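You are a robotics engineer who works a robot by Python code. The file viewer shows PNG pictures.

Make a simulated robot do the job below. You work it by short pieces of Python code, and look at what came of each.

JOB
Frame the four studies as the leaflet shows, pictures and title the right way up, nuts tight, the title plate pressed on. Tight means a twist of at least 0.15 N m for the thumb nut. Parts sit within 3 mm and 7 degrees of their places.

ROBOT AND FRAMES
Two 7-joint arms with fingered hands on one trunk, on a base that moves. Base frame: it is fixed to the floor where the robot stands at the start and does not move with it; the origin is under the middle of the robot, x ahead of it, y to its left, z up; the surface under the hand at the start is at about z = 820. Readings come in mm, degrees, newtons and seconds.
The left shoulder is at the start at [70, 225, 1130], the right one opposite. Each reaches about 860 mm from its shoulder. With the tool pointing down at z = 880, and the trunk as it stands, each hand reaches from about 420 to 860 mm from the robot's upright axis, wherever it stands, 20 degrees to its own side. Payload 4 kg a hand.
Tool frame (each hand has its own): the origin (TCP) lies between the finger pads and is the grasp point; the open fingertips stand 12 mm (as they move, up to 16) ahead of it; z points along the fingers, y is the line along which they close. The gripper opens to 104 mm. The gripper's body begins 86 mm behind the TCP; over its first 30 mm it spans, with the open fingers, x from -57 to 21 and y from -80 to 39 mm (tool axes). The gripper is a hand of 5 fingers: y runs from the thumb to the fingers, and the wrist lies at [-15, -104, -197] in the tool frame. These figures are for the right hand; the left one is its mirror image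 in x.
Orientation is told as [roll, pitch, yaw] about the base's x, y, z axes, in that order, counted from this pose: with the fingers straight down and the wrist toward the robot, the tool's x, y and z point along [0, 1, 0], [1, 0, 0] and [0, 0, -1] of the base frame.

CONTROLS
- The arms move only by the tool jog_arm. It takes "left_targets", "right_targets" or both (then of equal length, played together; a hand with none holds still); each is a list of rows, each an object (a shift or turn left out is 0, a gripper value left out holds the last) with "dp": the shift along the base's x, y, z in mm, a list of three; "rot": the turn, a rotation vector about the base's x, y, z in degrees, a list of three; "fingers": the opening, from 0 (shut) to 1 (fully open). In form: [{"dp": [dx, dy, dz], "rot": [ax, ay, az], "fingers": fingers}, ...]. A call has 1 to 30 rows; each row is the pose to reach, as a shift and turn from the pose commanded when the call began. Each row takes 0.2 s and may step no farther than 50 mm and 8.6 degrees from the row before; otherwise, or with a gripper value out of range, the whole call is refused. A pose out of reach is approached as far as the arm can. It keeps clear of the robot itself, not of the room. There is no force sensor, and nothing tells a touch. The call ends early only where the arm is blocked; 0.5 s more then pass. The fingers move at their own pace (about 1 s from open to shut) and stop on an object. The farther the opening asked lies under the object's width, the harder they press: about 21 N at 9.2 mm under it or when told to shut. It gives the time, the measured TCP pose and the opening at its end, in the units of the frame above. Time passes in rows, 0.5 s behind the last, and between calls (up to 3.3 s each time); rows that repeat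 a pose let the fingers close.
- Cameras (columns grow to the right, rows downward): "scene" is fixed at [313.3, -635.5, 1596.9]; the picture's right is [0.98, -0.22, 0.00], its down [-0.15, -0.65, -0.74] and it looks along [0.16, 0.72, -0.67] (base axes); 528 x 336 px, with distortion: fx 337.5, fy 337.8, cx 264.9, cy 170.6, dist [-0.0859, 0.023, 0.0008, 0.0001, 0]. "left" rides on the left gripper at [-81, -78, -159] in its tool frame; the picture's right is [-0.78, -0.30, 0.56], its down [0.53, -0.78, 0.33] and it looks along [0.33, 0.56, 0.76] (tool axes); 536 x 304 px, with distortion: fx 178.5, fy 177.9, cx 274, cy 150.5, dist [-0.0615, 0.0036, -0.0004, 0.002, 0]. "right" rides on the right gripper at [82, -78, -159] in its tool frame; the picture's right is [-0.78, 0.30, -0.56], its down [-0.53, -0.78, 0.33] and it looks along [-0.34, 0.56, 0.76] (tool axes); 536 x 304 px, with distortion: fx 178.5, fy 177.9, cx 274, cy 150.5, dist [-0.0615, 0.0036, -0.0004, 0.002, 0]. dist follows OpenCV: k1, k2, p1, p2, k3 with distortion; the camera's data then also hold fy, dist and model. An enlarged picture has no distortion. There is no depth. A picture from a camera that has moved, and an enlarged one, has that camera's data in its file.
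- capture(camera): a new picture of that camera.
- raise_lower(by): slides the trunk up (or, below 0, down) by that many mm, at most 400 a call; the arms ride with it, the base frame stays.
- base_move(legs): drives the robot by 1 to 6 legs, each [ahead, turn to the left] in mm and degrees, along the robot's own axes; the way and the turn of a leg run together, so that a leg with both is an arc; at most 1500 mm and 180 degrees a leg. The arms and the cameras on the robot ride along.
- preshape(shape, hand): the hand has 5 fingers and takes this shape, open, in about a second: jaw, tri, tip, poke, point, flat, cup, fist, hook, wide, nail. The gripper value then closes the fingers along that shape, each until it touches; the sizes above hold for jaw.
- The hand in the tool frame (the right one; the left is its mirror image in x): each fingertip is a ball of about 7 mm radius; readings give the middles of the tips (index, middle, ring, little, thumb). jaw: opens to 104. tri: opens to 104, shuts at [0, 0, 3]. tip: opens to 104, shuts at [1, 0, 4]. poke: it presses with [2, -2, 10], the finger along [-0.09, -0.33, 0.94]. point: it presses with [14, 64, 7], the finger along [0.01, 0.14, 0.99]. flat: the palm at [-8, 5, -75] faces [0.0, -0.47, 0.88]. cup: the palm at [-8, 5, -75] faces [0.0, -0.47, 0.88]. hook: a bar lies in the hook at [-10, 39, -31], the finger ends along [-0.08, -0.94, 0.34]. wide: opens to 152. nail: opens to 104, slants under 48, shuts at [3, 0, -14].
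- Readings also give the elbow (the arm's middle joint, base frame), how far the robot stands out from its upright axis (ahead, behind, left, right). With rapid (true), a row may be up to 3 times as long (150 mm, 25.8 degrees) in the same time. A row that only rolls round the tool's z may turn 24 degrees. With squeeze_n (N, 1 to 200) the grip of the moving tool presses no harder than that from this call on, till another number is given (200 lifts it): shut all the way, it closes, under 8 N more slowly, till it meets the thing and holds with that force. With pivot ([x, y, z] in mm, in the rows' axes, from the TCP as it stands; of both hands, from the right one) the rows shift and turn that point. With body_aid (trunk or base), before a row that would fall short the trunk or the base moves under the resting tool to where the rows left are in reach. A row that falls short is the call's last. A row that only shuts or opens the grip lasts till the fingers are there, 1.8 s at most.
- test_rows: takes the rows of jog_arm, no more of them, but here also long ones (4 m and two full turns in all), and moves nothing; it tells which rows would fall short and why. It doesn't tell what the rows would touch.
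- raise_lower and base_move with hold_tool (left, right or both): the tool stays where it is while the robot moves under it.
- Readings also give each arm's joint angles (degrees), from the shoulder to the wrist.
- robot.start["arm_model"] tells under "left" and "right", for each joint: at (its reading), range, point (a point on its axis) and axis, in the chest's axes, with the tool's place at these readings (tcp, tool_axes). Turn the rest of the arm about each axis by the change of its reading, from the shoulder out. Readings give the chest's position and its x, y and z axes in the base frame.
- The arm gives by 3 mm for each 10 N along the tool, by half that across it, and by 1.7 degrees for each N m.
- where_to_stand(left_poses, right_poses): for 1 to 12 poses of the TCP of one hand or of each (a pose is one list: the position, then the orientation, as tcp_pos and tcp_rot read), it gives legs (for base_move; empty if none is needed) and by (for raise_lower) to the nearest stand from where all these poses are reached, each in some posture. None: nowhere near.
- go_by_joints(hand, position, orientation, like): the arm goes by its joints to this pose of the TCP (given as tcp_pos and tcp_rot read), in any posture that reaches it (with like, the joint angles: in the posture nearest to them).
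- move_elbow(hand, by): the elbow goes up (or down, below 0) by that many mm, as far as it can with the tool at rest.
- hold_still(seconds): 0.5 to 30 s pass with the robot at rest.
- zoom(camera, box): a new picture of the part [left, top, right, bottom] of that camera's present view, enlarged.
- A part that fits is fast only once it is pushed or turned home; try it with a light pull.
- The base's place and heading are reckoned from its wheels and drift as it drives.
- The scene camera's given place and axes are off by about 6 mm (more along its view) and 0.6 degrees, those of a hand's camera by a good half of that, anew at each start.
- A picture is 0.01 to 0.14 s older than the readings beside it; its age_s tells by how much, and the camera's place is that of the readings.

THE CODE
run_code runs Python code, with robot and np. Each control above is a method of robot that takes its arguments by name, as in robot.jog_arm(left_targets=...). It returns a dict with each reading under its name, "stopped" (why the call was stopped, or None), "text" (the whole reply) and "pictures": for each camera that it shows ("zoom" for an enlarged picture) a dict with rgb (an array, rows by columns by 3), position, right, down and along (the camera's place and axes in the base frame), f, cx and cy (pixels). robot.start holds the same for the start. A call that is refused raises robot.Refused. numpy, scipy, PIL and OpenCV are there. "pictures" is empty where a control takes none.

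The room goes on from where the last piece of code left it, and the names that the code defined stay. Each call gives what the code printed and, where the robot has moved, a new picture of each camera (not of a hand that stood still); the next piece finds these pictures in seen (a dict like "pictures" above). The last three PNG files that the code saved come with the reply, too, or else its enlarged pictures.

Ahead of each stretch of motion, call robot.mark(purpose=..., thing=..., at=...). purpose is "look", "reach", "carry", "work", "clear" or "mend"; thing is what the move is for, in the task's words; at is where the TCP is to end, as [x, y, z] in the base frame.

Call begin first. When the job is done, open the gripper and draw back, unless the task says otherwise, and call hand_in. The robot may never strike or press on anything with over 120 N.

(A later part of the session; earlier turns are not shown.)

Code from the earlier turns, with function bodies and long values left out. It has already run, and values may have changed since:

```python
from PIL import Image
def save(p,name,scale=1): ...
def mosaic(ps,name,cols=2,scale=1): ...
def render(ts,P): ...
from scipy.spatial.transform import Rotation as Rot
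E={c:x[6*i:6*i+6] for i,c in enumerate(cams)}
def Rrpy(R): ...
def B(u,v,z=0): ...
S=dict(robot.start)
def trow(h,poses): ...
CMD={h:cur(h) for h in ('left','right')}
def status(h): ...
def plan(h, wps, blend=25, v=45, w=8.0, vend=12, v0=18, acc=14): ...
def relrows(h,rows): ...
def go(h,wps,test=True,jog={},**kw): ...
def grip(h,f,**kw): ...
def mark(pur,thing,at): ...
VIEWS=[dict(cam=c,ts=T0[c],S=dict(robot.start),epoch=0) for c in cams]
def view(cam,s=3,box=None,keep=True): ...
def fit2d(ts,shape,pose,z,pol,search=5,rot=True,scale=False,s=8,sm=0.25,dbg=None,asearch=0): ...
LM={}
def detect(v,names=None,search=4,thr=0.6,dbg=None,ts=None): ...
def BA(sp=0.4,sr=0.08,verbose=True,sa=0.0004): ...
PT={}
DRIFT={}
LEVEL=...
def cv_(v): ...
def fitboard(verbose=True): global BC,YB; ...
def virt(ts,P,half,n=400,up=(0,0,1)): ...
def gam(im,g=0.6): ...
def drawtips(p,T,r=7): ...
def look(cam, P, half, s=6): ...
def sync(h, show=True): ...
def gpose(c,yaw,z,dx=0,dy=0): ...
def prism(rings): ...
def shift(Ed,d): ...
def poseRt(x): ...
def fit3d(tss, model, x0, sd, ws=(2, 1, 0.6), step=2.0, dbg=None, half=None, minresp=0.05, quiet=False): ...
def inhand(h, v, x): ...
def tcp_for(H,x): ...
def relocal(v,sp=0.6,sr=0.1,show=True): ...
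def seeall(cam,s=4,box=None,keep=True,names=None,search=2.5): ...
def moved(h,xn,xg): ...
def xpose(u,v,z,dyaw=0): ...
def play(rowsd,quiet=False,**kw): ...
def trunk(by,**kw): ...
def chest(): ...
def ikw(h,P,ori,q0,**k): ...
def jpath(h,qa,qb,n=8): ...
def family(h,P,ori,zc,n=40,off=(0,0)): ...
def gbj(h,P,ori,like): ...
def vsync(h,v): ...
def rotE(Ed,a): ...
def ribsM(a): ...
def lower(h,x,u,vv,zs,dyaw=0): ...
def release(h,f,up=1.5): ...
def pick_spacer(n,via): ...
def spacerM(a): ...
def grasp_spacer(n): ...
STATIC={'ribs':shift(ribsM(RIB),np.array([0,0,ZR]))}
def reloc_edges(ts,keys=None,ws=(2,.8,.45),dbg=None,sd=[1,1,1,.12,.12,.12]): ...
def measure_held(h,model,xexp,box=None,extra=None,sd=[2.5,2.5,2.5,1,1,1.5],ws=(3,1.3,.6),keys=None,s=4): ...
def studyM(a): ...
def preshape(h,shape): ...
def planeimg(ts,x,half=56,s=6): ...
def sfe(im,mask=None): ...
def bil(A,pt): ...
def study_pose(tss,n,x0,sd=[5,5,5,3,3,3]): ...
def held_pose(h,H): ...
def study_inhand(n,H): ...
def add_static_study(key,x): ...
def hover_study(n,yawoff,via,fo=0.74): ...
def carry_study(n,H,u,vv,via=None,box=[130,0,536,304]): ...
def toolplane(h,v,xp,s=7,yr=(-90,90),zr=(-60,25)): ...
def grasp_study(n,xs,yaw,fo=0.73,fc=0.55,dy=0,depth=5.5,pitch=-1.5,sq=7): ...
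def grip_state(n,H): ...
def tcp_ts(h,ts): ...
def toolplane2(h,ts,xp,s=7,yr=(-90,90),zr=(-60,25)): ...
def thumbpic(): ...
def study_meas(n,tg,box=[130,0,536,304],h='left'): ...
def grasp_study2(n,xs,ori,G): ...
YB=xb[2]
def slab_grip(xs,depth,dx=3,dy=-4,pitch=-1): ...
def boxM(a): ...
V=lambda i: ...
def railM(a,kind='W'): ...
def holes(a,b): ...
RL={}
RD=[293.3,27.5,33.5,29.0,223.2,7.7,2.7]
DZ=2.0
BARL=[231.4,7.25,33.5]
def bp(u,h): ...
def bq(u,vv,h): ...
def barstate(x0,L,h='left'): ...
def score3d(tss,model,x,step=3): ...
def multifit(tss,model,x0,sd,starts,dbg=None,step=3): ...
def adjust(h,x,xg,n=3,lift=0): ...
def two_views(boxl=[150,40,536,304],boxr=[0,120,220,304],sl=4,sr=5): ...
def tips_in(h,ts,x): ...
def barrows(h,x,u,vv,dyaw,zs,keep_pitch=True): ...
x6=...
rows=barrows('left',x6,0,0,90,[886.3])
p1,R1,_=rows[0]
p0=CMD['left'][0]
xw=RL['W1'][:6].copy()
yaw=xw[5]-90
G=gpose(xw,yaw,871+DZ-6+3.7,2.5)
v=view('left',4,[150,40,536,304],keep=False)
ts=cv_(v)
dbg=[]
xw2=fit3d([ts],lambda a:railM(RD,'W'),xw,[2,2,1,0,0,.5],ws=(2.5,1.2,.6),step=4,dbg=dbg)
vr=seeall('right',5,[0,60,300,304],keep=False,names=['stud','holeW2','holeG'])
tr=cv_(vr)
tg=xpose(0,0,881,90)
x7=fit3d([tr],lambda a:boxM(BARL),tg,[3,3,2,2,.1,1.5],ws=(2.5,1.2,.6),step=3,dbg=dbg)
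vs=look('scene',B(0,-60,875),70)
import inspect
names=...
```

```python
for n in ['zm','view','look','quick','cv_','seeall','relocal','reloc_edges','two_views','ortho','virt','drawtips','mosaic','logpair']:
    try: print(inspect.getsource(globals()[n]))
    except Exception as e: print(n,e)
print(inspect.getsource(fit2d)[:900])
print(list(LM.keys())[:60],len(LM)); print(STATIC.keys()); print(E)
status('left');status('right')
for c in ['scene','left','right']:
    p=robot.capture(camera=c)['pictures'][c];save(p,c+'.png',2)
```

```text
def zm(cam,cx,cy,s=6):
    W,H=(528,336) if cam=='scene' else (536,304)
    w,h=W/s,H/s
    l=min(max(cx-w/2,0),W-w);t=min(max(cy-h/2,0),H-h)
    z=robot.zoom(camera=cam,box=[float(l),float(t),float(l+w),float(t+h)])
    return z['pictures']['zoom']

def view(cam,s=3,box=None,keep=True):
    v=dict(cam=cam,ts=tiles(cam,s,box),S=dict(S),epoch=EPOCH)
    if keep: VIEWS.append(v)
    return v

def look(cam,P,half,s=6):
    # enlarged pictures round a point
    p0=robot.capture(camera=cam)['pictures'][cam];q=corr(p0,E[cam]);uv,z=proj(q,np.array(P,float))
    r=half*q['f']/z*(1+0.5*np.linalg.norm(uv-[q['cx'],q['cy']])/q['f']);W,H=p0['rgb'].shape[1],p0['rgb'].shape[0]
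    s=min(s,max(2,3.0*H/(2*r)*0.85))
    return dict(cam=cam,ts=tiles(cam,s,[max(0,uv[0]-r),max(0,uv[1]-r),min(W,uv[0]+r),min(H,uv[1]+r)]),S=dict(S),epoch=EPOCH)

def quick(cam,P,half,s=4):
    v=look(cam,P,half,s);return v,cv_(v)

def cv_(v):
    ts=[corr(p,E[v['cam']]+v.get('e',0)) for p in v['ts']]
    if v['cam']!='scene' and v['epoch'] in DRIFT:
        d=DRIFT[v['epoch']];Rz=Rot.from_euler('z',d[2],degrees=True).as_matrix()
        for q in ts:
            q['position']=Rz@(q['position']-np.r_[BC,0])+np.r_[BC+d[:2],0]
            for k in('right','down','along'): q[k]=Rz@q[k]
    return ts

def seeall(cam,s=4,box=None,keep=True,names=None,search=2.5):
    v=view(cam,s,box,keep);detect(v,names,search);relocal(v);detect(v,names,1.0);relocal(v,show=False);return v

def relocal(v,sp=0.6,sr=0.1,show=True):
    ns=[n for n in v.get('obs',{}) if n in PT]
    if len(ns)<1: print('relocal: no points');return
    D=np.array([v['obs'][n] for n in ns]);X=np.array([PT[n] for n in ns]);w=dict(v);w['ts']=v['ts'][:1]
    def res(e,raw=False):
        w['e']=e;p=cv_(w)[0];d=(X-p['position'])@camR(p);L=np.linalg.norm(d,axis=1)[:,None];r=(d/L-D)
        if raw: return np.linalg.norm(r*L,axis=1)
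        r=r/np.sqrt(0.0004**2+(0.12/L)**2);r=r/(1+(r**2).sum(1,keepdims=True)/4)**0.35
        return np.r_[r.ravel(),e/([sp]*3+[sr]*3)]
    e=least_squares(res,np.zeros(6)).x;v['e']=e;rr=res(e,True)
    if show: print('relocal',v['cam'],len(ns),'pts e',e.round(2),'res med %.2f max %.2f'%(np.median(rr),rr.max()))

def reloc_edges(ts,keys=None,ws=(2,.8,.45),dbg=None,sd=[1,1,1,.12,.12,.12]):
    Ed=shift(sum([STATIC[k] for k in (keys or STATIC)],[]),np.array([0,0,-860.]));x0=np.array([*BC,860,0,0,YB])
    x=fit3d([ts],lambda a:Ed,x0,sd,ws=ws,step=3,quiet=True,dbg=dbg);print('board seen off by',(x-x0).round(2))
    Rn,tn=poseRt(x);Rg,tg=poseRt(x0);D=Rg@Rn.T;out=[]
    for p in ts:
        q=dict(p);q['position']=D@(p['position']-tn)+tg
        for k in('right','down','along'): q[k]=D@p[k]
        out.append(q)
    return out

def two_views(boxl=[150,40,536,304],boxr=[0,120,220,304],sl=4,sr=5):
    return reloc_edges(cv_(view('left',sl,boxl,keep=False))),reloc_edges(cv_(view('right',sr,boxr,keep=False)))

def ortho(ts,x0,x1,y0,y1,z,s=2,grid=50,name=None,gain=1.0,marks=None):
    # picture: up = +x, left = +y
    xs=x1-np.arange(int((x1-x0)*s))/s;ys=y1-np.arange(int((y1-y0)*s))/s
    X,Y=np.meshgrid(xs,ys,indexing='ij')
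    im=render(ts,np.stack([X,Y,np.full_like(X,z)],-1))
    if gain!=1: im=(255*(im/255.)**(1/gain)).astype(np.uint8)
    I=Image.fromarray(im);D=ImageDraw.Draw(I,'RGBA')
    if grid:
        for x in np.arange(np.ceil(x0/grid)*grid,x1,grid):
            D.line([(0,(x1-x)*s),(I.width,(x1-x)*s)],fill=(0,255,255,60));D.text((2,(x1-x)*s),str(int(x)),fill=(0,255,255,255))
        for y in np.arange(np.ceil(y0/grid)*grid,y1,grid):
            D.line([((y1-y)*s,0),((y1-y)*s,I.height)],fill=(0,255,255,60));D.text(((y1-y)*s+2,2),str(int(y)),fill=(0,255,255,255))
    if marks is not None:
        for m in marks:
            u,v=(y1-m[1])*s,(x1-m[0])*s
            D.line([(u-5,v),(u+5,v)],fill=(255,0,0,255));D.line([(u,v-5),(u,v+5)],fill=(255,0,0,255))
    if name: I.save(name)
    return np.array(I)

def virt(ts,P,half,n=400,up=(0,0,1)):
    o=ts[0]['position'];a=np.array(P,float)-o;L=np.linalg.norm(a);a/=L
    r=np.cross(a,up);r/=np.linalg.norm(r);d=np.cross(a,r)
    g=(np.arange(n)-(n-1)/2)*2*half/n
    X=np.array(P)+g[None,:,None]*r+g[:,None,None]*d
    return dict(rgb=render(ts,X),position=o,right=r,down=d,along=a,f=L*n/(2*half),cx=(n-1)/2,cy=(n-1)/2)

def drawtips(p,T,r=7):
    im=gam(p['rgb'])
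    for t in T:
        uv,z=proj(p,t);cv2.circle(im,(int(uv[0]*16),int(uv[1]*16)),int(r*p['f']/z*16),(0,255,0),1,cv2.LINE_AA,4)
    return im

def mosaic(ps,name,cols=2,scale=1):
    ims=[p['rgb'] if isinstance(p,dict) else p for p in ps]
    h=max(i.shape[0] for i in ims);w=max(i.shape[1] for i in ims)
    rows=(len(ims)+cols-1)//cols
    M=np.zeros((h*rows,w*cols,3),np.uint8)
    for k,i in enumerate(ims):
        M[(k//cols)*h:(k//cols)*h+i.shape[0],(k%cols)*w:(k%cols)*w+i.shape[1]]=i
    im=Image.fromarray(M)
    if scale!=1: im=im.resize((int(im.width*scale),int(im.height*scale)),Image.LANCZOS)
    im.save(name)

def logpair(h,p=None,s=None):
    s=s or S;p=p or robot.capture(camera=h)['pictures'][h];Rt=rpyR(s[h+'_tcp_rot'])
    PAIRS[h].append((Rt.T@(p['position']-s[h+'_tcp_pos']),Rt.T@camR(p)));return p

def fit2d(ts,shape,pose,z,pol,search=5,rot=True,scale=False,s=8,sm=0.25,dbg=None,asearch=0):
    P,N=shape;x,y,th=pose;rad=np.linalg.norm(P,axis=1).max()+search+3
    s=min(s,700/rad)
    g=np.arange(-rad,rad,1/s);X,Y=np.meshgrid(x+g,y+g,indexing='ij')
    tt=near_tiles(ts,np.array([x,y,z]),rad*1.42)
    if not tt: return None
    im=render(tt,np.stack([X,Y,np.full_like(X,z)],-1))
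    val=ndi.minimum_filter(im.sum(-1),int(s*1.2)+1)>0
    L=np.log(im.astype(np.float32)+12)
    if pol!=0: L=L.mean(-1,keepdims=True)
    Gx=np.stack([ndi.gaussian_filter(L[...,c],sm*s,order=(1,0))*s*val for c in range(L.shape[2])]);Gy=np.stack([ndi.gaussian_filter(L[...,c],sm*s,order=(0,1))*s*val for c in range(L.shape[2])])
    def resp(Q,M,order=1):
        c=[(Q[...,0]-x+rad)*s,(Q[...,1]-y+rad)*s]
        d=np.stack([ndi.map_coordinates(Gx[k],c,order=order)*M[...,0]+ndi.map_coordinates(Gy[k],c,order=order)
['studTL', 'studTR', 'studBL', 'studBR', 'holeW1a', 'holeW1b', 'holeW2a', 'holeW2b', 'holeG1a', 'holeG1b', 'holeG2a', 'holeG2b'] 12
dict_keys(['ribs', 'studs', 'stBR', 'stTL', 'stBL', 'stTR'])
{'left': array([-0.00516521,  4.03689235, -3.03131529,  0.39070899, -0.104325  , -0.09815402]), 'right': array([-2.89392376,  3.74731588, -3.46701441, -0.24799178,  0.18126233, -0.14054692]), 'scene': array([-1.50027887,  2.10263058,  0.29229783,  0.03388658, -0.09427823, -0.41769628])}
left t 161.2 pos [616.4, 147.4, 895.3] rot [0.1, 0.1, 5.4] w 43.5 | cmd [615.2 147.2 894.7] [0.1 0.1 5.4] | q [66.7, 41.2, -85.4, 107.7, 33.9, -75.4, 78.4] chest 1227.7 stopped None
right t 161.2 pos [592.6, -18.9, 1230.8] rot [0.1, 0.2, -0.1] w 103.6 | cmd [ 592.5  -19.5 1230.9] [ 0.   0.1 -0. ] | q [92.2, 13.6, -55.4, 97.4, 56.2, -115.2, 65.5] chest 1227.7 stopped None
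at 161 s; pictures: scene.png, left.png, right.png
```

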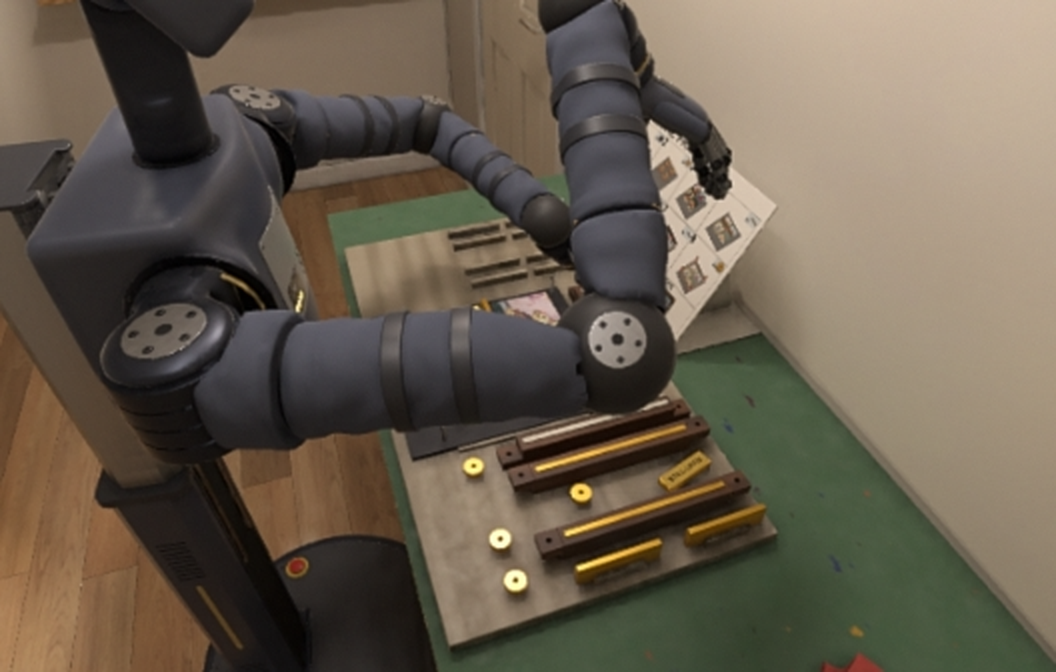

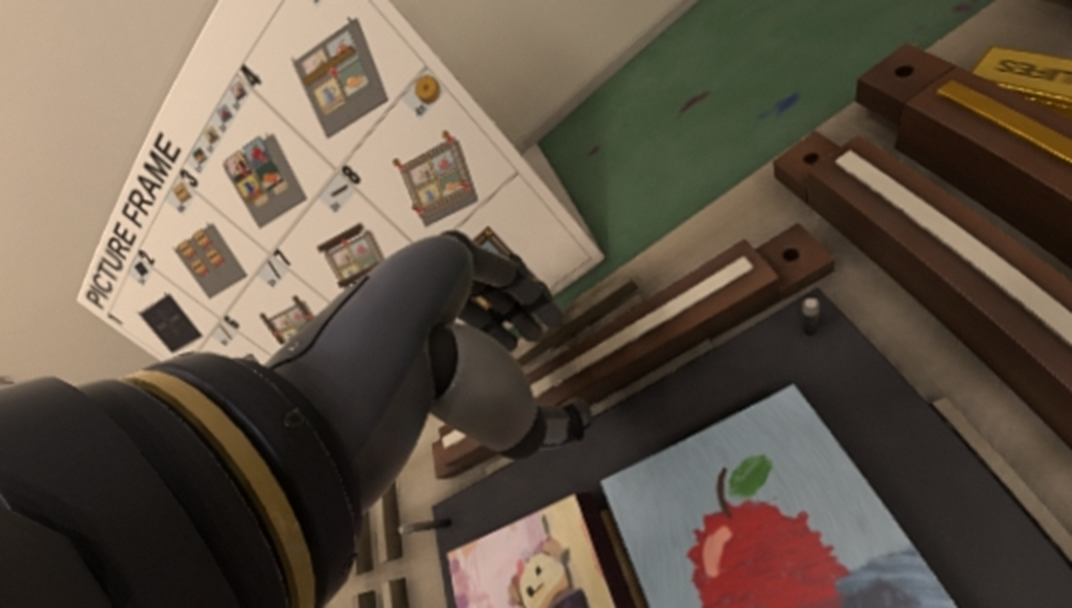

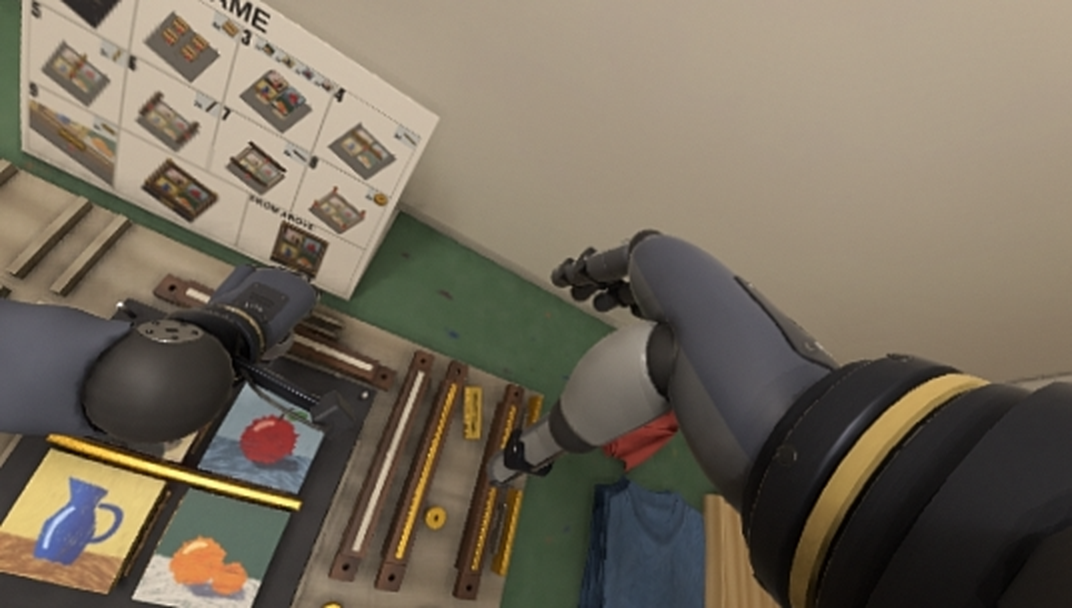

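```python
print(BARL)
vR=view('right',6,[0,0,220,150],keep=False);tR=cv_(vR)
vL=view('left',6,[40,0,310,185],keep=False);tL=cv_(vL)
def leaf(ts,y0,y1,z0,z1,s=3):
    ys=y1-np.arange(int((y1-y0)*s))/s;zs=z1-np.arange(int((z1-z0)*s*1.16))/(s*1.16)
    Z,Y=np.meshgrid(zs,ys,indexing='ij');X=702.8-0.138*(Y-400)+0.596*(Z-870)
    return render(ts,np.stack([X,Y,Z],-1))
a=leaf(tR,100,570,815,1100,2.6);Image.fromarray(gam(a,0.9)).save('a.png')
a=leaf(tL,100,570,815,1100,2.6);Image.fromarray(gam(a,0.9)).save('b.png')
```

```text
[231.4, 7.25, 33.5]
at 161 s; pictures: a.png, b.png
```

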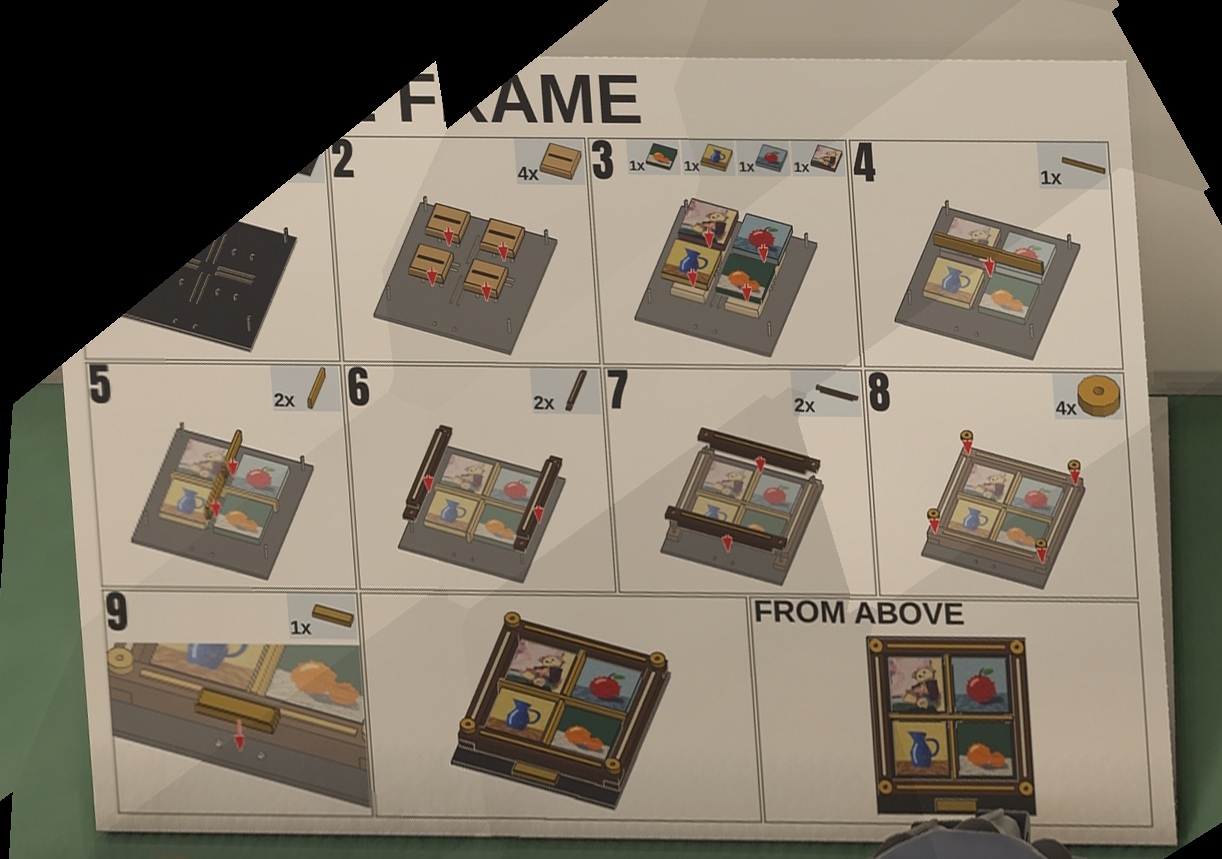

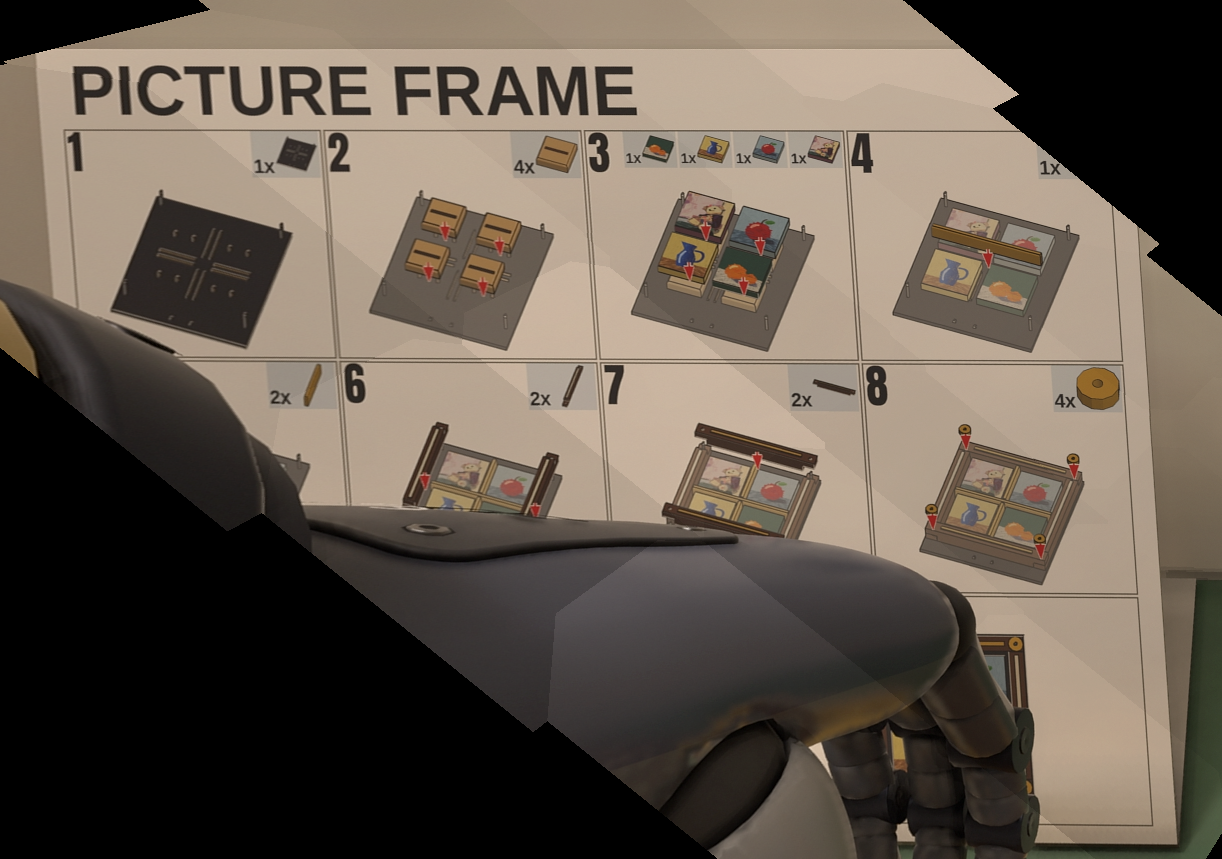

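```python
vS=view('scene',6,[200,200,400,320],keep=False);tS=cv_(vS)
vR=view('right',6,[130,150,300,304],keep=False);tR=cv_(vR)
dbg=[]
SB={}
for n,c in (('A',(510,-246)),('B',(656,-230))):
    x=fit3d([tS,tR],boxM,[*c,871,0,0,7.3,110,7.25,33.5],[5,5,1,0,0,3,3,0,0],ws=(5,2.5,1),dbg=dbg);SB[n]=x
mosaic(dbg,'a.png',2)
for nm,P in (('barA',(510,-246,872)),('barB',(656,-230,872)),('chB',B(-60,0,885)),('chT',B(60,0,885)),('W2',(543,-37.5,871)),('W2p',B(0,-132.8,890)),('G1',(549.5,-88.75,871)),('G2',(562.7,-191.7,871))):
    print(nm,trow('right',[(np.array(P)+[0,0,60],[0,0,97.3]),(P,[0,0,97.3]),(np.array(P)-[0,0,15],[0,0,97.3])])['text'][:420].replace('\n',' | '))
```

```text
fit [ 509.36 -246.44  872.01    0.      0.      7.29  111.4     7.25   33.5 ] sd [0.09 0.04 0.08 0.07 0.17] inl [(175, 249), (206, 221)]
fit [ 658.45 -227.4   871.81    0.      0.      7.19  111.94    7.25   33.5 ] sd [0.09 0.06 0.11 0.07 0.19] inl [(212, 249), (103, 221)]
barA every row is in reach | right fingertips at the last pose, as now bent (base frame): [[496.0, -189.0, 854.0], [513.0, -186.0, 853.0], [530.0, -184.0, 857.0], [545.0, -184.0, 876.0], [517.0, -305.0, 855.0]]
barB every row is in reach | right fingertips at the last pose, as now bent (base frame): [[642.0, -173.0, 854.0], [659.0, -170.0, 853.0], [676.0, -168.0, 857.0], [691.0, -168.0, 876.0], [663.0, -289.0, 855.0]]
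chB right hand would fall short: row 1, 2, 3 (row 1: the arm would meet the other arm; short by 197.0 mm and 50.0 degrees; another posture of the arm reaches the last pose; with body_aid the robot looks for a place from which the rows are in reach) | right fingertips at the last pose, as now bent (base frame): [[369.0, 192.0, 867.0], [386.0, 195.0, 866.0], [402.0, 197.0, 870.0], [418.0, 197.0, 889.0], [390.0, 77.0, 868.0]]
chT right hand would fall short: row 1, 2, 3 (row 1: the arm would meet the other arm; short by 151.0 mm and 43.0 degrees; another posture of the arm reaches the last pose; with body_aid the robot looks for a place from which the rows are in reach) | right fingertips at the last pose, as now bent (base frame): [[488.0, 207.0, 867.0], [505.0, 211.0, 866.0], [521.0, 213.0, 870.0], [537.0, 213.0, 889.0], [509.0, 92.0, 868.0]]
W2 every row is in reach | right fingertips at the last pose, as now bent (base frame): [[529.0, 19.0, 853.0], [546.0, 22.0, 852.0], [563.0, 24.0, 856.0], [578.0, 24.0, 875.0], [550.0, -96.0, 854.0]]
W2p every row is in reach | right fingertips at the last pose, as now bent (base frame): [[445.0, 68.0, 872.0], [462.0, 71.0, 871.0], [479.0, 73.0, 875.0], [494.0, 73.0, 894.0], [466.0, -47.0, 873.0]]
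G1 every row is in reach | right fingertips at the last pose, as now bent (base frame): [[536.0, -32.0, 853.0], [553.0, -29.0, 852.0], [570.0, -27.0, 856.0], [585.0, -27.0, 875.0], [557.0, -147.0, 854.0]]
G2 every row is in reach | right fingertips at the last pose, as now bent (base frame): [[549.0, -135.0, 853.0], [566.0, -132.0, 852.0], [583.0, -130.0, 856.0], [598.0, -130.0, 875.0], [570.0, -250.0, 854.0]]
at 161 s; pictures: scene, a.png
```

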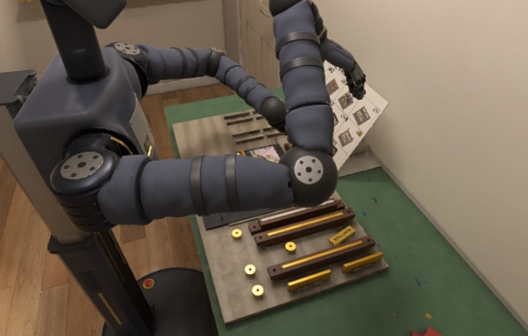

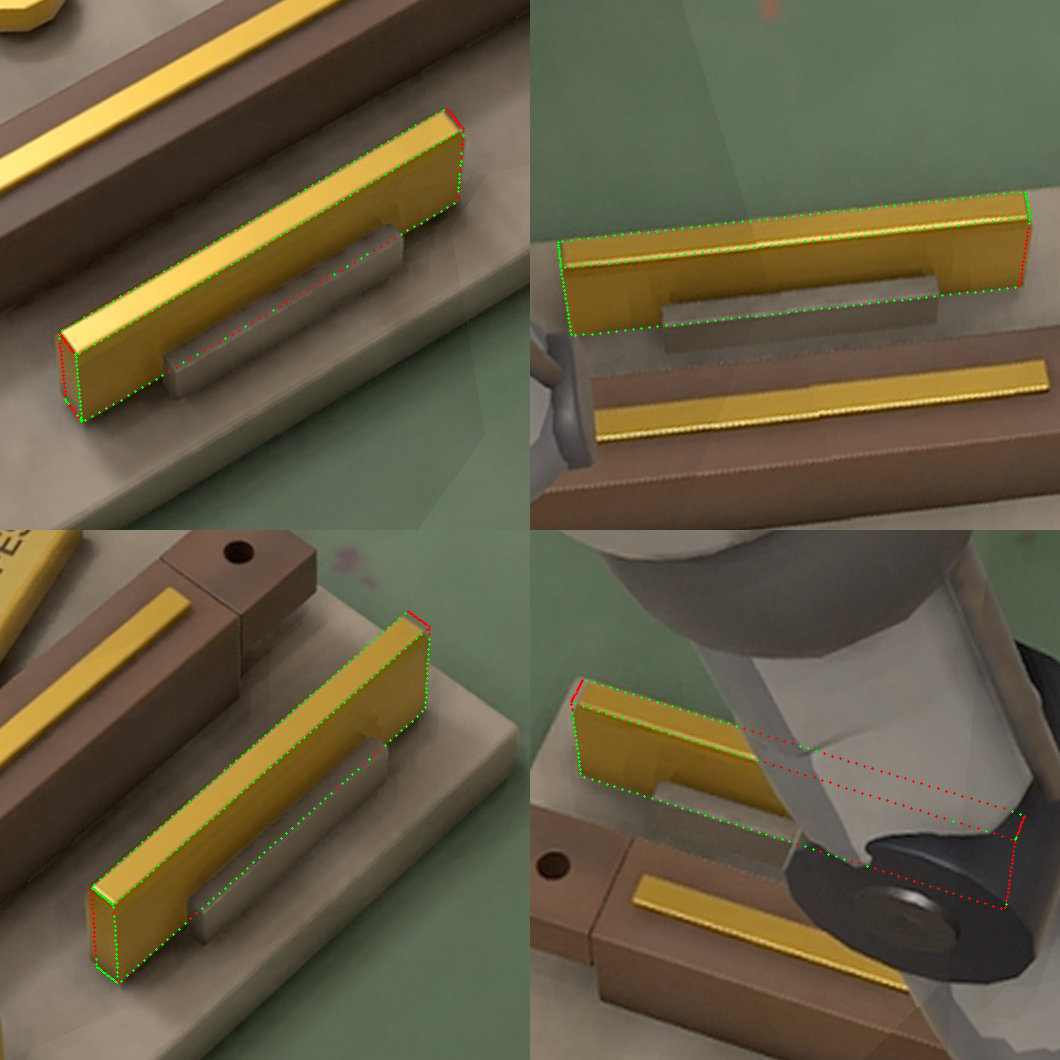

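```python
G=gpose(xw2,5.48,871+DZ-6+3.7,2.5)
print(G)
mark('reach','side rail',G)
r=go('left',[(G,5.48,0.42)],v0=10,vend=5)
r=grip('left',0,squeeze_n=200)
print(S['left_fingertips'])
v=view('left',4,[150,60,460,290],keep=False);ts=reloc_edges(cv_(v),['studs','stTR','stTL'])
dbg=[];xw3=fit3d([ts],lambda a:railM(RD,'W'),xw2,[2,2,.5,1,.5,1],ws=(2.5,1.2,.6),step=3,dbg=dbg)
print(tips_in('left',ts,xw3))
p=virt(ts,[*xw3[:2],868],60,530);pT,RT=tcp_ts('left',ts)
mosaic(dbg+[drawtips(p,np.array(S['left_fingertips'])@RT.T+pT-[0,0,DZ])],'a.png')
```

```text
[615.42899714 146.32074567 870.7       ]
left t 162.1 pos [614.8, 146.0, 872.0] rot [0.0, 0.1, 5.4] w 43.8 | cmd [615.4 146.3 870.7] [0.  0.  5.5] | q [65.3, 40.5, -87.4, 105.8, 31.6, -72.9, 79.8] chest 1227.3 stopped None
left t 163.8 pos [614.6, 146.2, 872.0] rot [0.0, 0.1, 5.3] w 21.5 | cmd [615.4 146.3 870.7] [0.  0.  5.5] | q [65.3, 40.6, -87.4, 105.8, 31.6, -72.9, 79.8] chest 1227.3 stopped None
[[-5.1, 17.9, 4.2], [11.2, 18.3, 4.5], [27.7, 17.5, -0.6], [42.9, 14.3, -12.1], [0.1, -19.6, 1.6]]
board seen off by [ 0.82 -0.51 -1.08 -0.01  0.02 -0.17]
fit [614.25 148.34 872.02  -0.42  -0.16  97.05] sd [0.11 0.13 0.17 0.13 0.1  0.05] inl [(343, 708)]
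[[-8.1, -18.0, -6.6], [8.1, -18.9, -6.9], [24.7, -18.6, -1.9], [40.0, -15.9, 9.6], [-1.9, 19.3, -3.7]]
at 164 s; pictures: scene, left, a.png
```

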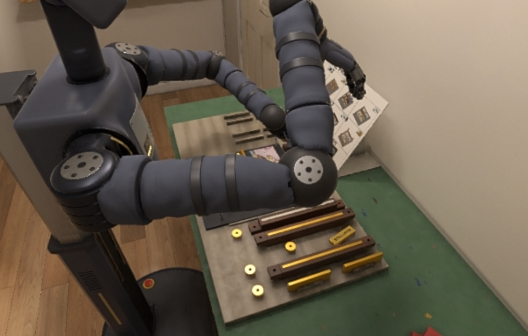

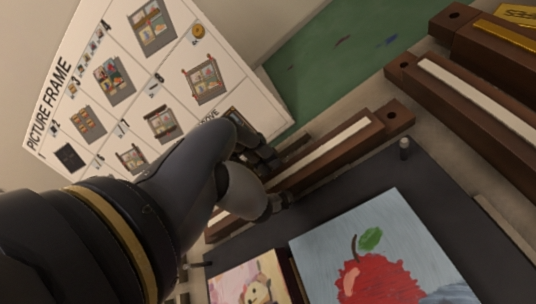

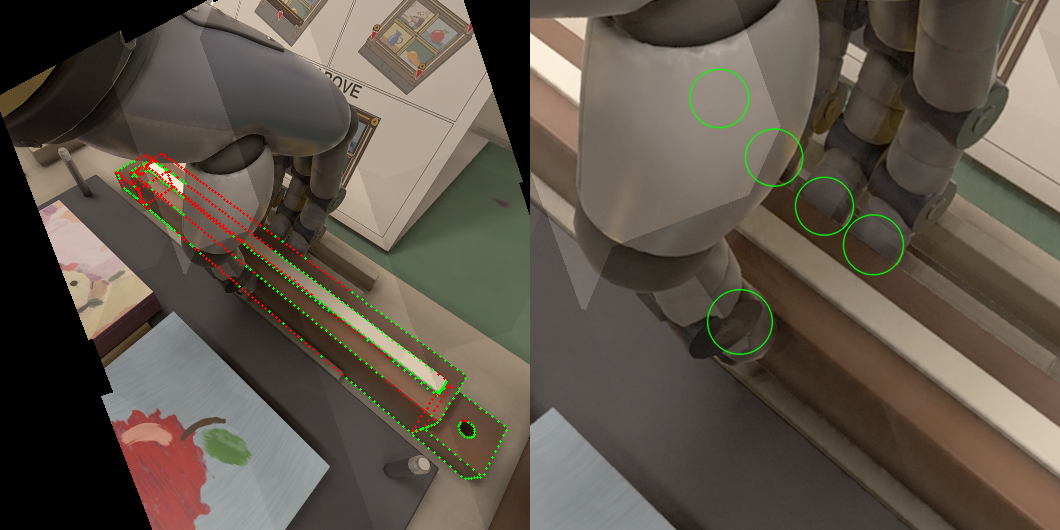

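```python
for n in ('holeW1a','holeW1b'):
    LM.pop(n,None);PT.pop(n,None)
pT,RT=tcp_ts('left',ts);Ro,to=poseRt(xw3);HW=(RT.T@(to-pT),RT.T@Ro);print(HW[0],Rot.from_matrix(HW[1]).as_euler('xyz',degrees=True))
mark('carry','side rail',B(0,225,935))
P=CMD['left'][0]
r=go('left',[(P+[0,0,66],None,None)],v0=6,acc=10,vend=14)
print(S['left_fingertips'])
def inh(h,H,model,box=None,keys=None,sd=[2,2,2,3,1.5,2],s=4,ws=(3,1.3,.6),extra=None,reloc=True):
    v=view(h,s,box,keep=False);ts=cv_(v)
    if reloc: ts=reloc_edges(ts,keys)
    pT,RT=tcp_ts(h,ts);x0=np.r_[pT+RT@H[0],Rot.from_matrix(RT@H[1]).as_euler('xyz',degrees=True)]
    dbg=[];x=fit3d([ts]+(extra or []),model,x0,sd,ws=ws,step=3,dbg=dbg);print('moved in hand',(x-x0).round(2),'tips',tips_in(h,ts,x))
    Ro,to=poseRt(x);return x,(RT.T@(to-pT),RT.T@Ro),ts,dbg
xw4,HW2,ts,dbg=inh('left',HW,lambda a:railM(RD,'W'),[150,60,536,304],['studs','stTR','stTL','stBR'])
mosaic(dbg,'a.png',1)
```

```text
[ 2.51418495 -0.40162629 -0.23376714] [179.47501891   0.14864822  -1.59586551]
left t 165.0 pos [614.9, 146.6, 938.0] rot [0.1, 0.2, 5.4] w 20.5 | cmd [615.4 146.3 936.7] [0.  0.  5.5] | q [71.3, 42.1, -83.8, 110.6, 39.0, -79.2, 77.2] chest 1228.0 stopped None
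[[-5.1, 17.9, 4.2], [11.2, 18.3, 4.5], [27.1, 16.9, 0.5], [42.7, 13.6, -12.4], [-1.0, -19.2, 1.8]]
board seen off by [ 1.62  0.68 -1.06 -0.05  0.06 -0.27]
fit [613.98 148.2  938.3    0.89  -0.45  99.66] sd [0.11 0.13 0.17 0.12 0.1  0.05] inl [(391, 708)]
moved in hand [-0.1  -0.71 -0.31  1.35 -0.23  2.52] tips [[-8.3, -18.0, -5.8], [8.0, -19.6, -6.2], [23.9, -19.3, -2.3], [39.8, -16.9, 10.5], [-1.5, 18.7, -4.0]]
at 165 s; pictures: scene, left, a.png
```

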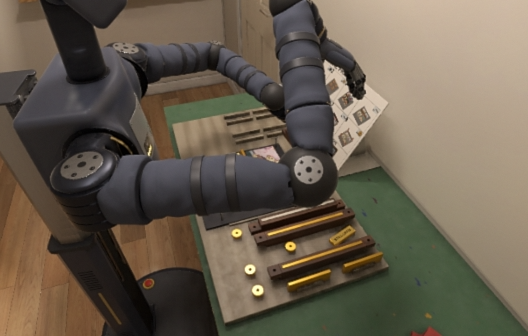

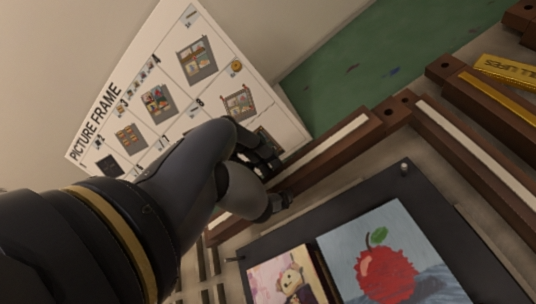

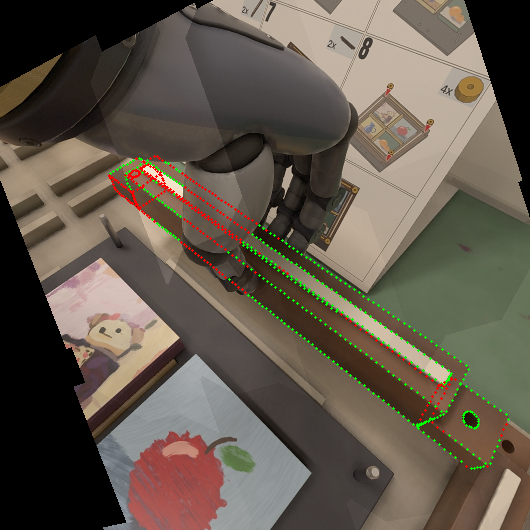

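```python
HW=HW2
Pw,Rw=moved('left',xw4,np.array([*B(35,225,936),xw4[3],0,YB]))
print(Pw.round(1),Rrpy(Rw).round(1))
rl=plan('left',[(Pw,Rw,0)],v0=12,acc=10,vend=10,w=7)
sync('right')
GB=gpose(SB['B'],97.25,871+DZ-5.5+3.7,-3.0)
rr=plan('right',[(GB+[0,0,32],97.25,0.16)],v0=15,vend=10)
print(len(rl),len(rr))
n=max(len(rl),len(rr));pad=lambda r:list(r)+[r[-1]]*(n-len(r))
t=robot.test_rows(left_targets=relrows('left',pad(rl)),right_targets=relrows('right',pad(rr)))['text'];print(t[:600])
if 'short' not in t:
    mark('reach','short bar',GB+[0,0,32])
    r=play({'left':rl,'right':rr})
```

```text
[446.  369.3 934.4] [ -0.4  -0.  -86.9]
sync right [-0.47  0.14  0.4 ] [ 0.01 -0.02 -0.02] cam-tcp [-0.83 -0.73  0.68]
16 14
every row is in reach
left fingertips at the last pose, as now bent (base frame): [[442.0, 351.0, 931.0], [458.0, 352.0, 931.0], [474.0, 354.0, 935.0], [490.0, 358.0, 947.0], [444.0, 388.0, 933.0]]
right fingertips at the last pose, as now bent (base frame): [[643.0, -171.0, 900.0], [659.0, -168.0, 899.0], [676.0, -165.0, 903.0], [691.0, -166.0, 922.0], [663.0, -286.0, 901.0]]
left t 168.7 pos [447.3, 367.9, 934.3] rot [-0.1, -0.4, -86.7] w 20.5 | cmd [446.  369.3 934.4] [ -0.4  -0.  -86.9] | q [67.2, 86.6, -83.7, 105.1, 122.9, -64.3, -81.4] chest 1228.7 stopped None
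right t 168.7 pos [654.8, -227.0, 901.7] rot [-0.2, -0.1, 97.3] w 17.1 | cmd [ 655.5 -227.8  903.2] [ 0.   0.  97.2] | q [61.7, 35.4, -57.4, 59.0, 99.5, -84.5, -82.1] chest 1228.7 stopped None
at 169 s; pictures: scene, right, left
```

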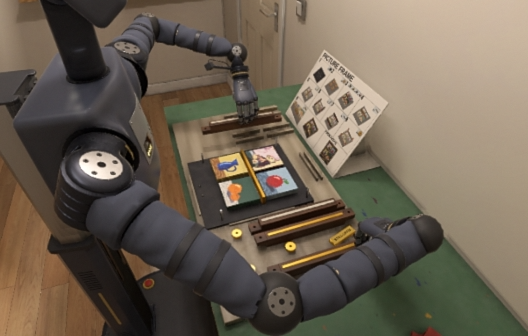

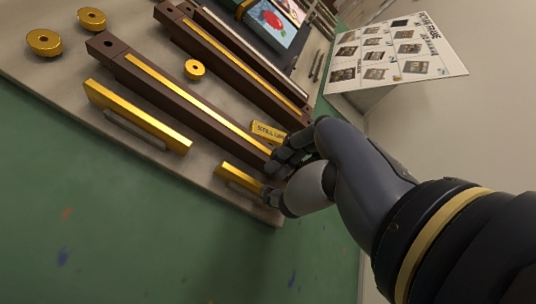

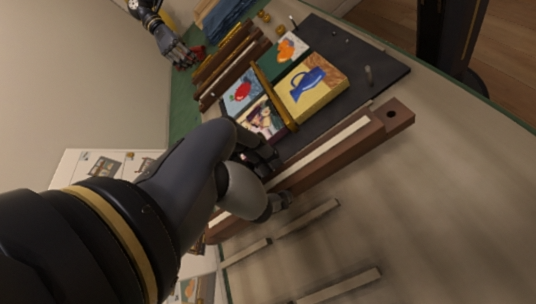

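```python
print([(v['cam'],v['epoch'],len(v.get('obs',{})),v['ts'][0]['position'].round()) for v in VIEWS]);print(DRIFT,LEVEL)
mosaic([np.zeros((8,8,3),np.uint8)],'a.png')
```

```text
[('left', 0, 107, array([ 371.,  333., 1293.])), ('right', 0, 80, array([ 453.,   62., 1292.])), ('scene', 0, 68, array([ 313., -636., 1597.])), ('left', 0, 38, array([ 271.,  430., 1085.])), ('left', 0, 12, array([ 260.,  435., 1053.])), ('left', 0, 9, array([ 419.,  160., 1041.])), ('right', 0, 12, array([ 454.,   63., 1292.])), ('left', 0, 11, array([ 287.,  308., 1059.])), ('right', 1, 10, array([ 514.,   62., 1390.]))]
{1: array([ 0.61986137, -0.2492561 , -0.04348887])} [<function <lambda> at 0x7f8090967880>, <function <lambda> at 0x7f8090967920>, <function <lambda> at 0x7f809080afc0>, <function <lambda> at 0x7f8090967d80>, <function <lambda> at 0x7f80909679c0>, <function <lambda> at 0x7f809080af20>]
at 169 s; pictures: a.png
```

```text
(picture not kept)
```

```python
Eold={k:v.copy() for k,v in E.items()}
vr1=view('right',5,[0,0,380,240]);dbg=[];print(detect(vr1,None,5,0.5,dbg))
vs1=view('scene',6,[180,130,400,310]);print(detect(vs1,None,4,0.5,dbg))
vl1=view('left',6,[180,0,420,130]);print(detect(vl1,None,4,0.5,dbg))
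mosaic(dbg,'a.png',8)
BA();print(fitboard());print({k:(E[k]-Eold[k]).round(2) for k in E})
```

```text
{'studTR': ([3.0, -3.5], np.float64(0.974), np.float64(1.0)), 'holeW2a': ([2.8, -3.2], np.float64(0.977), np.float64(1.0)), 'holeW2b': ([3.6, -3.2], np.float64(0.988), np.float64(1.0)), 'holeG1a': ([2.6, -3.0], np.float64(0.978), np.float64(1.0)), 'holeG1b': ([3.7, -3.2], np.float64(1.03), np.float64(0.94)), 'holeG2a': ([2.7, 3.0], np.float64(0.951), np.float64(0.56)), 'holeG2b': ([3.5, -2.7], np.float64(1.018), np.float64(0.97))}
{'studTL': ([-0.2, 0.7], np.float64(1.014), np.float64(1.0)), 'studTR': ([-0.3, 0.6], np.float64(1.018), np.float64(1.0)), 'studBR': ([-1.8, 1.4], np.float64(1.052), np.float64(1.0)), 'holeW2a': ([-0.1, -0.2], np.float64(0.955), np.float64(1.0)), 'holeW2b': ([0.1, 0.2], np.float64(0.974), np.float64(1.0)), 'holeG1a': ([-0.1, -0.2], np.float64(0.955), np.float64(1.0)), 'holeG1b': ([0.1, 0.2], np.float64(0.987), np.float64(1.0)), 'holeG2b': ([-0.1, 0.0], np.float64(1.018), np.float64(0.62))}
{'studTR': ([-2.2, 3.9], np.float64(1.075), np.float64(0.62)), 'studBL': ([0.7, 1.7], np.float64(0.945), np.float64(0.91)), 'holeW2a': ([-2.6, 2.4], np.float64(0.886), np.float64(0.62)), 'holeW2b': ([-0.6, 2.8], np.float64(0.878), np.float64(0.75)), 'holeG1a': ([-2.7, 2.9], np.float64(0.883), np.float64(0.69)), 'holeG1b': ([-0.6, 3.3], np.float64(0.939), np.float64(0.69)), 'holeG2a': ([-3.2, 3.7], np.float64(0.896), np.float64(0.66)), 'holeG2b': ([-1.0, 4.7], np.float64(0.929), np.float64(0.62))}
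left [-0.04  4.04 -2.96  0.33 -0.17 -0.2 ] +- [1.04 0.68 1.39 0.05 0.04 0.05]
right [-2.19  2.64 -2.71 -0.19  0.11 -0.2 ] +- [1.09 0.77 1.41 0.06 0.07 0.06]
scene [ 1.07  2.66 -0.31  0.05 -0.19 -0.5 ] +- [1.24 1.6  1.55 0.05 0.06 0.05]
drift {1: array([-0.22844831, -0.2695892 ,  0.00518856])}
 view 0 left n 107 res 0.04 max 0.29 [-0.13  0.3   0.06 -0.01 -0.07  0.04]
 view 1 right n 80 res 0.03 max 0.40 [-0.18  0.01 -0.46 -0.03 -0.03 -0.05]
 view 2 scene n 68 res 0.07 max 1.09 [-0. -0.  0.  0. -0.  0.]
 view 3 left n 38 res 0.03 max 0.16 [ 0.26  0.02  0.3  -0.01  0.12  0.01]
 view 4 left n 12 res 0.05 max 0.23 [ 0.45  0.33 -0.4  -0.07  0.07  0.03]
 view 5 left n 9 res 0.06 max 0.12 [-0.8   0.01  0.12  0.09 -0.11  0.02]
 view 6 right n 12 res 0.09 max 0.19 [ 0.25  0.23  0.02 -0.04  0.05 -0.07]
 view 7 left n 11 res 0.06 max 0.26 [ 0.55 -0.36  0.25  0.03  0.06 -0.06]
 view 8 right n 10 res 0.10 max 0.45 [-0.07  0.05  0.4   0.   -0.01  0.03]
 view 9 right n 7 res 0.09 max 3.49 [-0.05 -0.23 -0.01  0.06 -0.01  0.07]
 view 10 scene n 8 res 0.11 max 0.54 [ 0.  0. -0. -0.  0. -0.]
 view 11 left n 8 res 0.23 max 0.44 [-0.34 -0.2  -0.39 -0.02 -0.08 -0.06]
board [442.633 143.06    7.432   1.   ] max res 0.19
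[442.63273508 143.06037983   7.43216916   0.99988267]
{'left': array([-0.03,  0.  ,  0.07, -0.06, -0.07, -0.1 ]), 'right': array([ 0.71, -1.11,  0.76,  0.06, -0.07, -0.06]), 'scene': array([ 2.57,  0.56, -0.6 ,  0.02, -0.09, -0.08])}
at 169 s; pictures: a.png
```

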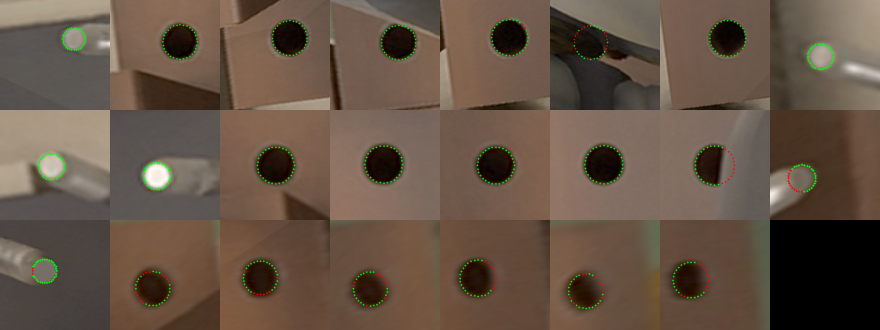

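```python
vr1['obs'].pop('holeG2a.0',None)
BA(verbose=False);xb=fitboard();print({k:E[k].round(2) for k in E},DRIFT)
print({n:PT[n].round(2) for n in PT if n.startswith('stud') or n.startswith('hole')})
print(vr1['e'].round(2),vl1['e'].round(2))
tR=cv_(vr1);tS=cv_(vs1);tL=cv_(vl1);dbg=[]
for n in 'AB':
    SB[n]=fit3d([tR],boxM,SB[n],[3,3,0.3,0,0,1,1.5,0,0],ws=(3,1.5,.7),dbg=dbg)
pT,RT=tcp_ts('right',tR);print(pT.round(2),Rrpy(RT).round(2),CMD['right'][0].round(2))
p=virt(tR,[*SB['B'][:2],885],60,530)
dbg.append(drawtips(p,np.array(S['right_fingertips'])@RT.T+pT))
print(tips_in('right',tR,SB['B']))
mosaic(dbg,'a.png',3)
```

```text
board [442.664 143.01    7.422   1.   ] max res 0.2
{'left': array([-0.07,  4.09, -2.88,  0.33, -0.16, -0.19]), 'right': array([-2.27,  2.72, -2.85, -0.19,  0.14, -0.2 ]), 'scene': array([ 0.98,  2.62, -0.81,  0.04, -0.18, -0.5 ])} {1: array([-0.23272854, -0.16103481,  0.017105  ])}
{'studTL.0': array([557.34, 292.28, 887.19]), 'studTR.0': array([591.69,  28.32, 887.14]), 'studBL.0': array([293.53, 257.73, 887.32]), 'holeW1a.0': array([606.64, 282.23, 853.44]), 'holeW1b.0': array([630.15,  17.35, 853.36]), 'holeW2a.0': array([676.07, -20.7 , 853.3 ]), 'holeG1a.0': array([682.75, -71.98, 870.37]), 'holeG2a.0': array([ 696.1 , -175.01,  870.46]), 'holeG2b.0': array([ 432.45, -209.31,  870.43]), 'holeG1b.0': array([ 419.07, -106.23,  870.35]), 'holeW2b.0': array([412.42, -54.85, 853.29]), 'studBR.0': array([328.  ,  -5.92, 887.22])}
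[-0.01 -0.27 -0.02  0.03 -0.04  0.04] [-0.4  -0.23 -0.39 -0.02 -0.08 -0.05]
fit [ 510.72 -247.41  872.      0.      0.      7.44  112.42    7.25   33.5 ] sd [0.18 0.13 0.29 0.1  0.34] inl [(167, 224)]
fit [ 659.49 -227.62  871.8     0.      0.      7.91  111.42    7.25   33.5 ] sd [0.68 0.18 0.29 0.14 1.37] inl [(152, 252)]
[ 655.75 -227.81  901.72] [-0.15 -0.09 97.36] [ 655.47 -227.78  903.2 ]
[[-10.2, 16.3, 23.7], [6.3, 15.1, 23.8], [23.5, 16.6, 27.8], [39.2, 17.6, 39.9], [-4.3, -14.3, 26.1]]
at 169 s; pictures: a.png
```

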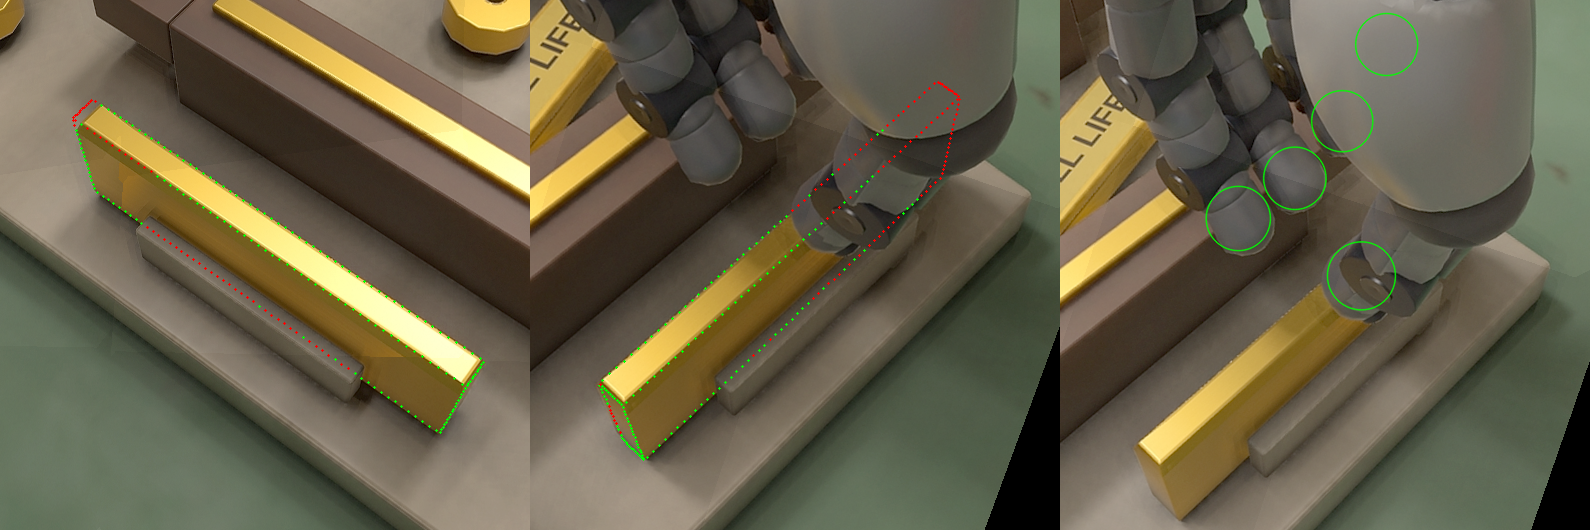

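```python
BC=xb[:2].copy();YB=float(xb[2])
uh=np.array([np.cos(np.radians(YB)),np.sin(np.radians(YB)),0]);vh=np.array([-uh[1],uh[0],0])
SBL=[111.8,7.25,34.5]
G=CMD['right'][0]+1.2*uh-0.7*vh+[0,0,-29.7]
mark('reach','short bar',G)
r=go('right',[(G,None,0.16)],v0=10,vend=5)
r=grip('right',0,squeeze_n=15)
print(S['right_fingertips'])
v=view('right',5,[0,0,380,240],keep=False);detect(v,None,2);relocal(v);ts=cv_(v);dbg=[]
xB=fit3d([ts],lambda a:boxM(SBL),[*SB['B'][:3],0,0,7.4],[1.5,1.5,0.3,3,0.5,1.5],ws=(2,1,.6),dbg=dbg)
print(tips_in('right',ts,xB));pT,RT=tcp_ts('right',ts)
dbg.append(drawtips(virt(ts,[*xB[:2],870],45,530),np.array(S['right_fingertips'])@RT.T+pT-[0,0,DZ]))
mosaic(dbg,'a.png',2)
```

```text
right t 169.7 pos [656.8, -226.8, 874.5] rot [-0.2, -0.2, 97.3] w 15.9 | cmd [ 656.8 -228.3  873.5] [ 0.   0.  97.2] | q [59.8, 33.7, -57.4, 55.4, 98.6, -82.9, -85.4] chest 1228.4 stopped None
right t 171.0 pos [656.8, -228.7, 873.3] rot [-0.2, 0.0, 97.4] w 4.5 | cmd [ 656.8 -228.3  873.5] [ 0.   0.  97.2] | q [59.8, 33.7, -57.5, 55.5, 98.6, -82.9, -85.5] chest 1228.4 stopped None
[[6.3, 9.5, 4.4], [-10.9, 9.5, 3.7], [-28.4, 9.2, 1.5], [-42.5, 7.1, -12.4], [0.7, -9.8, 3.0]]
relocal right 5 pts e [ 0.13  0.39 -0.08  0.01  0.07 -0.06] res med 0.07 max 0.17
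fit [ 659.94 -228.06  871.74    0.09   -0.04    5.52] sd [0.1  0.18 0.29 0.27 0.25 0.16] inl [(117, 252)]
[[-10.0, 9.2, -5.2], [7.2, 9.8, -4.4], [24.7, 10.1, -2.2], [38.8, 8.5, 11.8], [-3.8, -9.9, -3.7]]
at 171 s; pictures: scene, right, a.png
```

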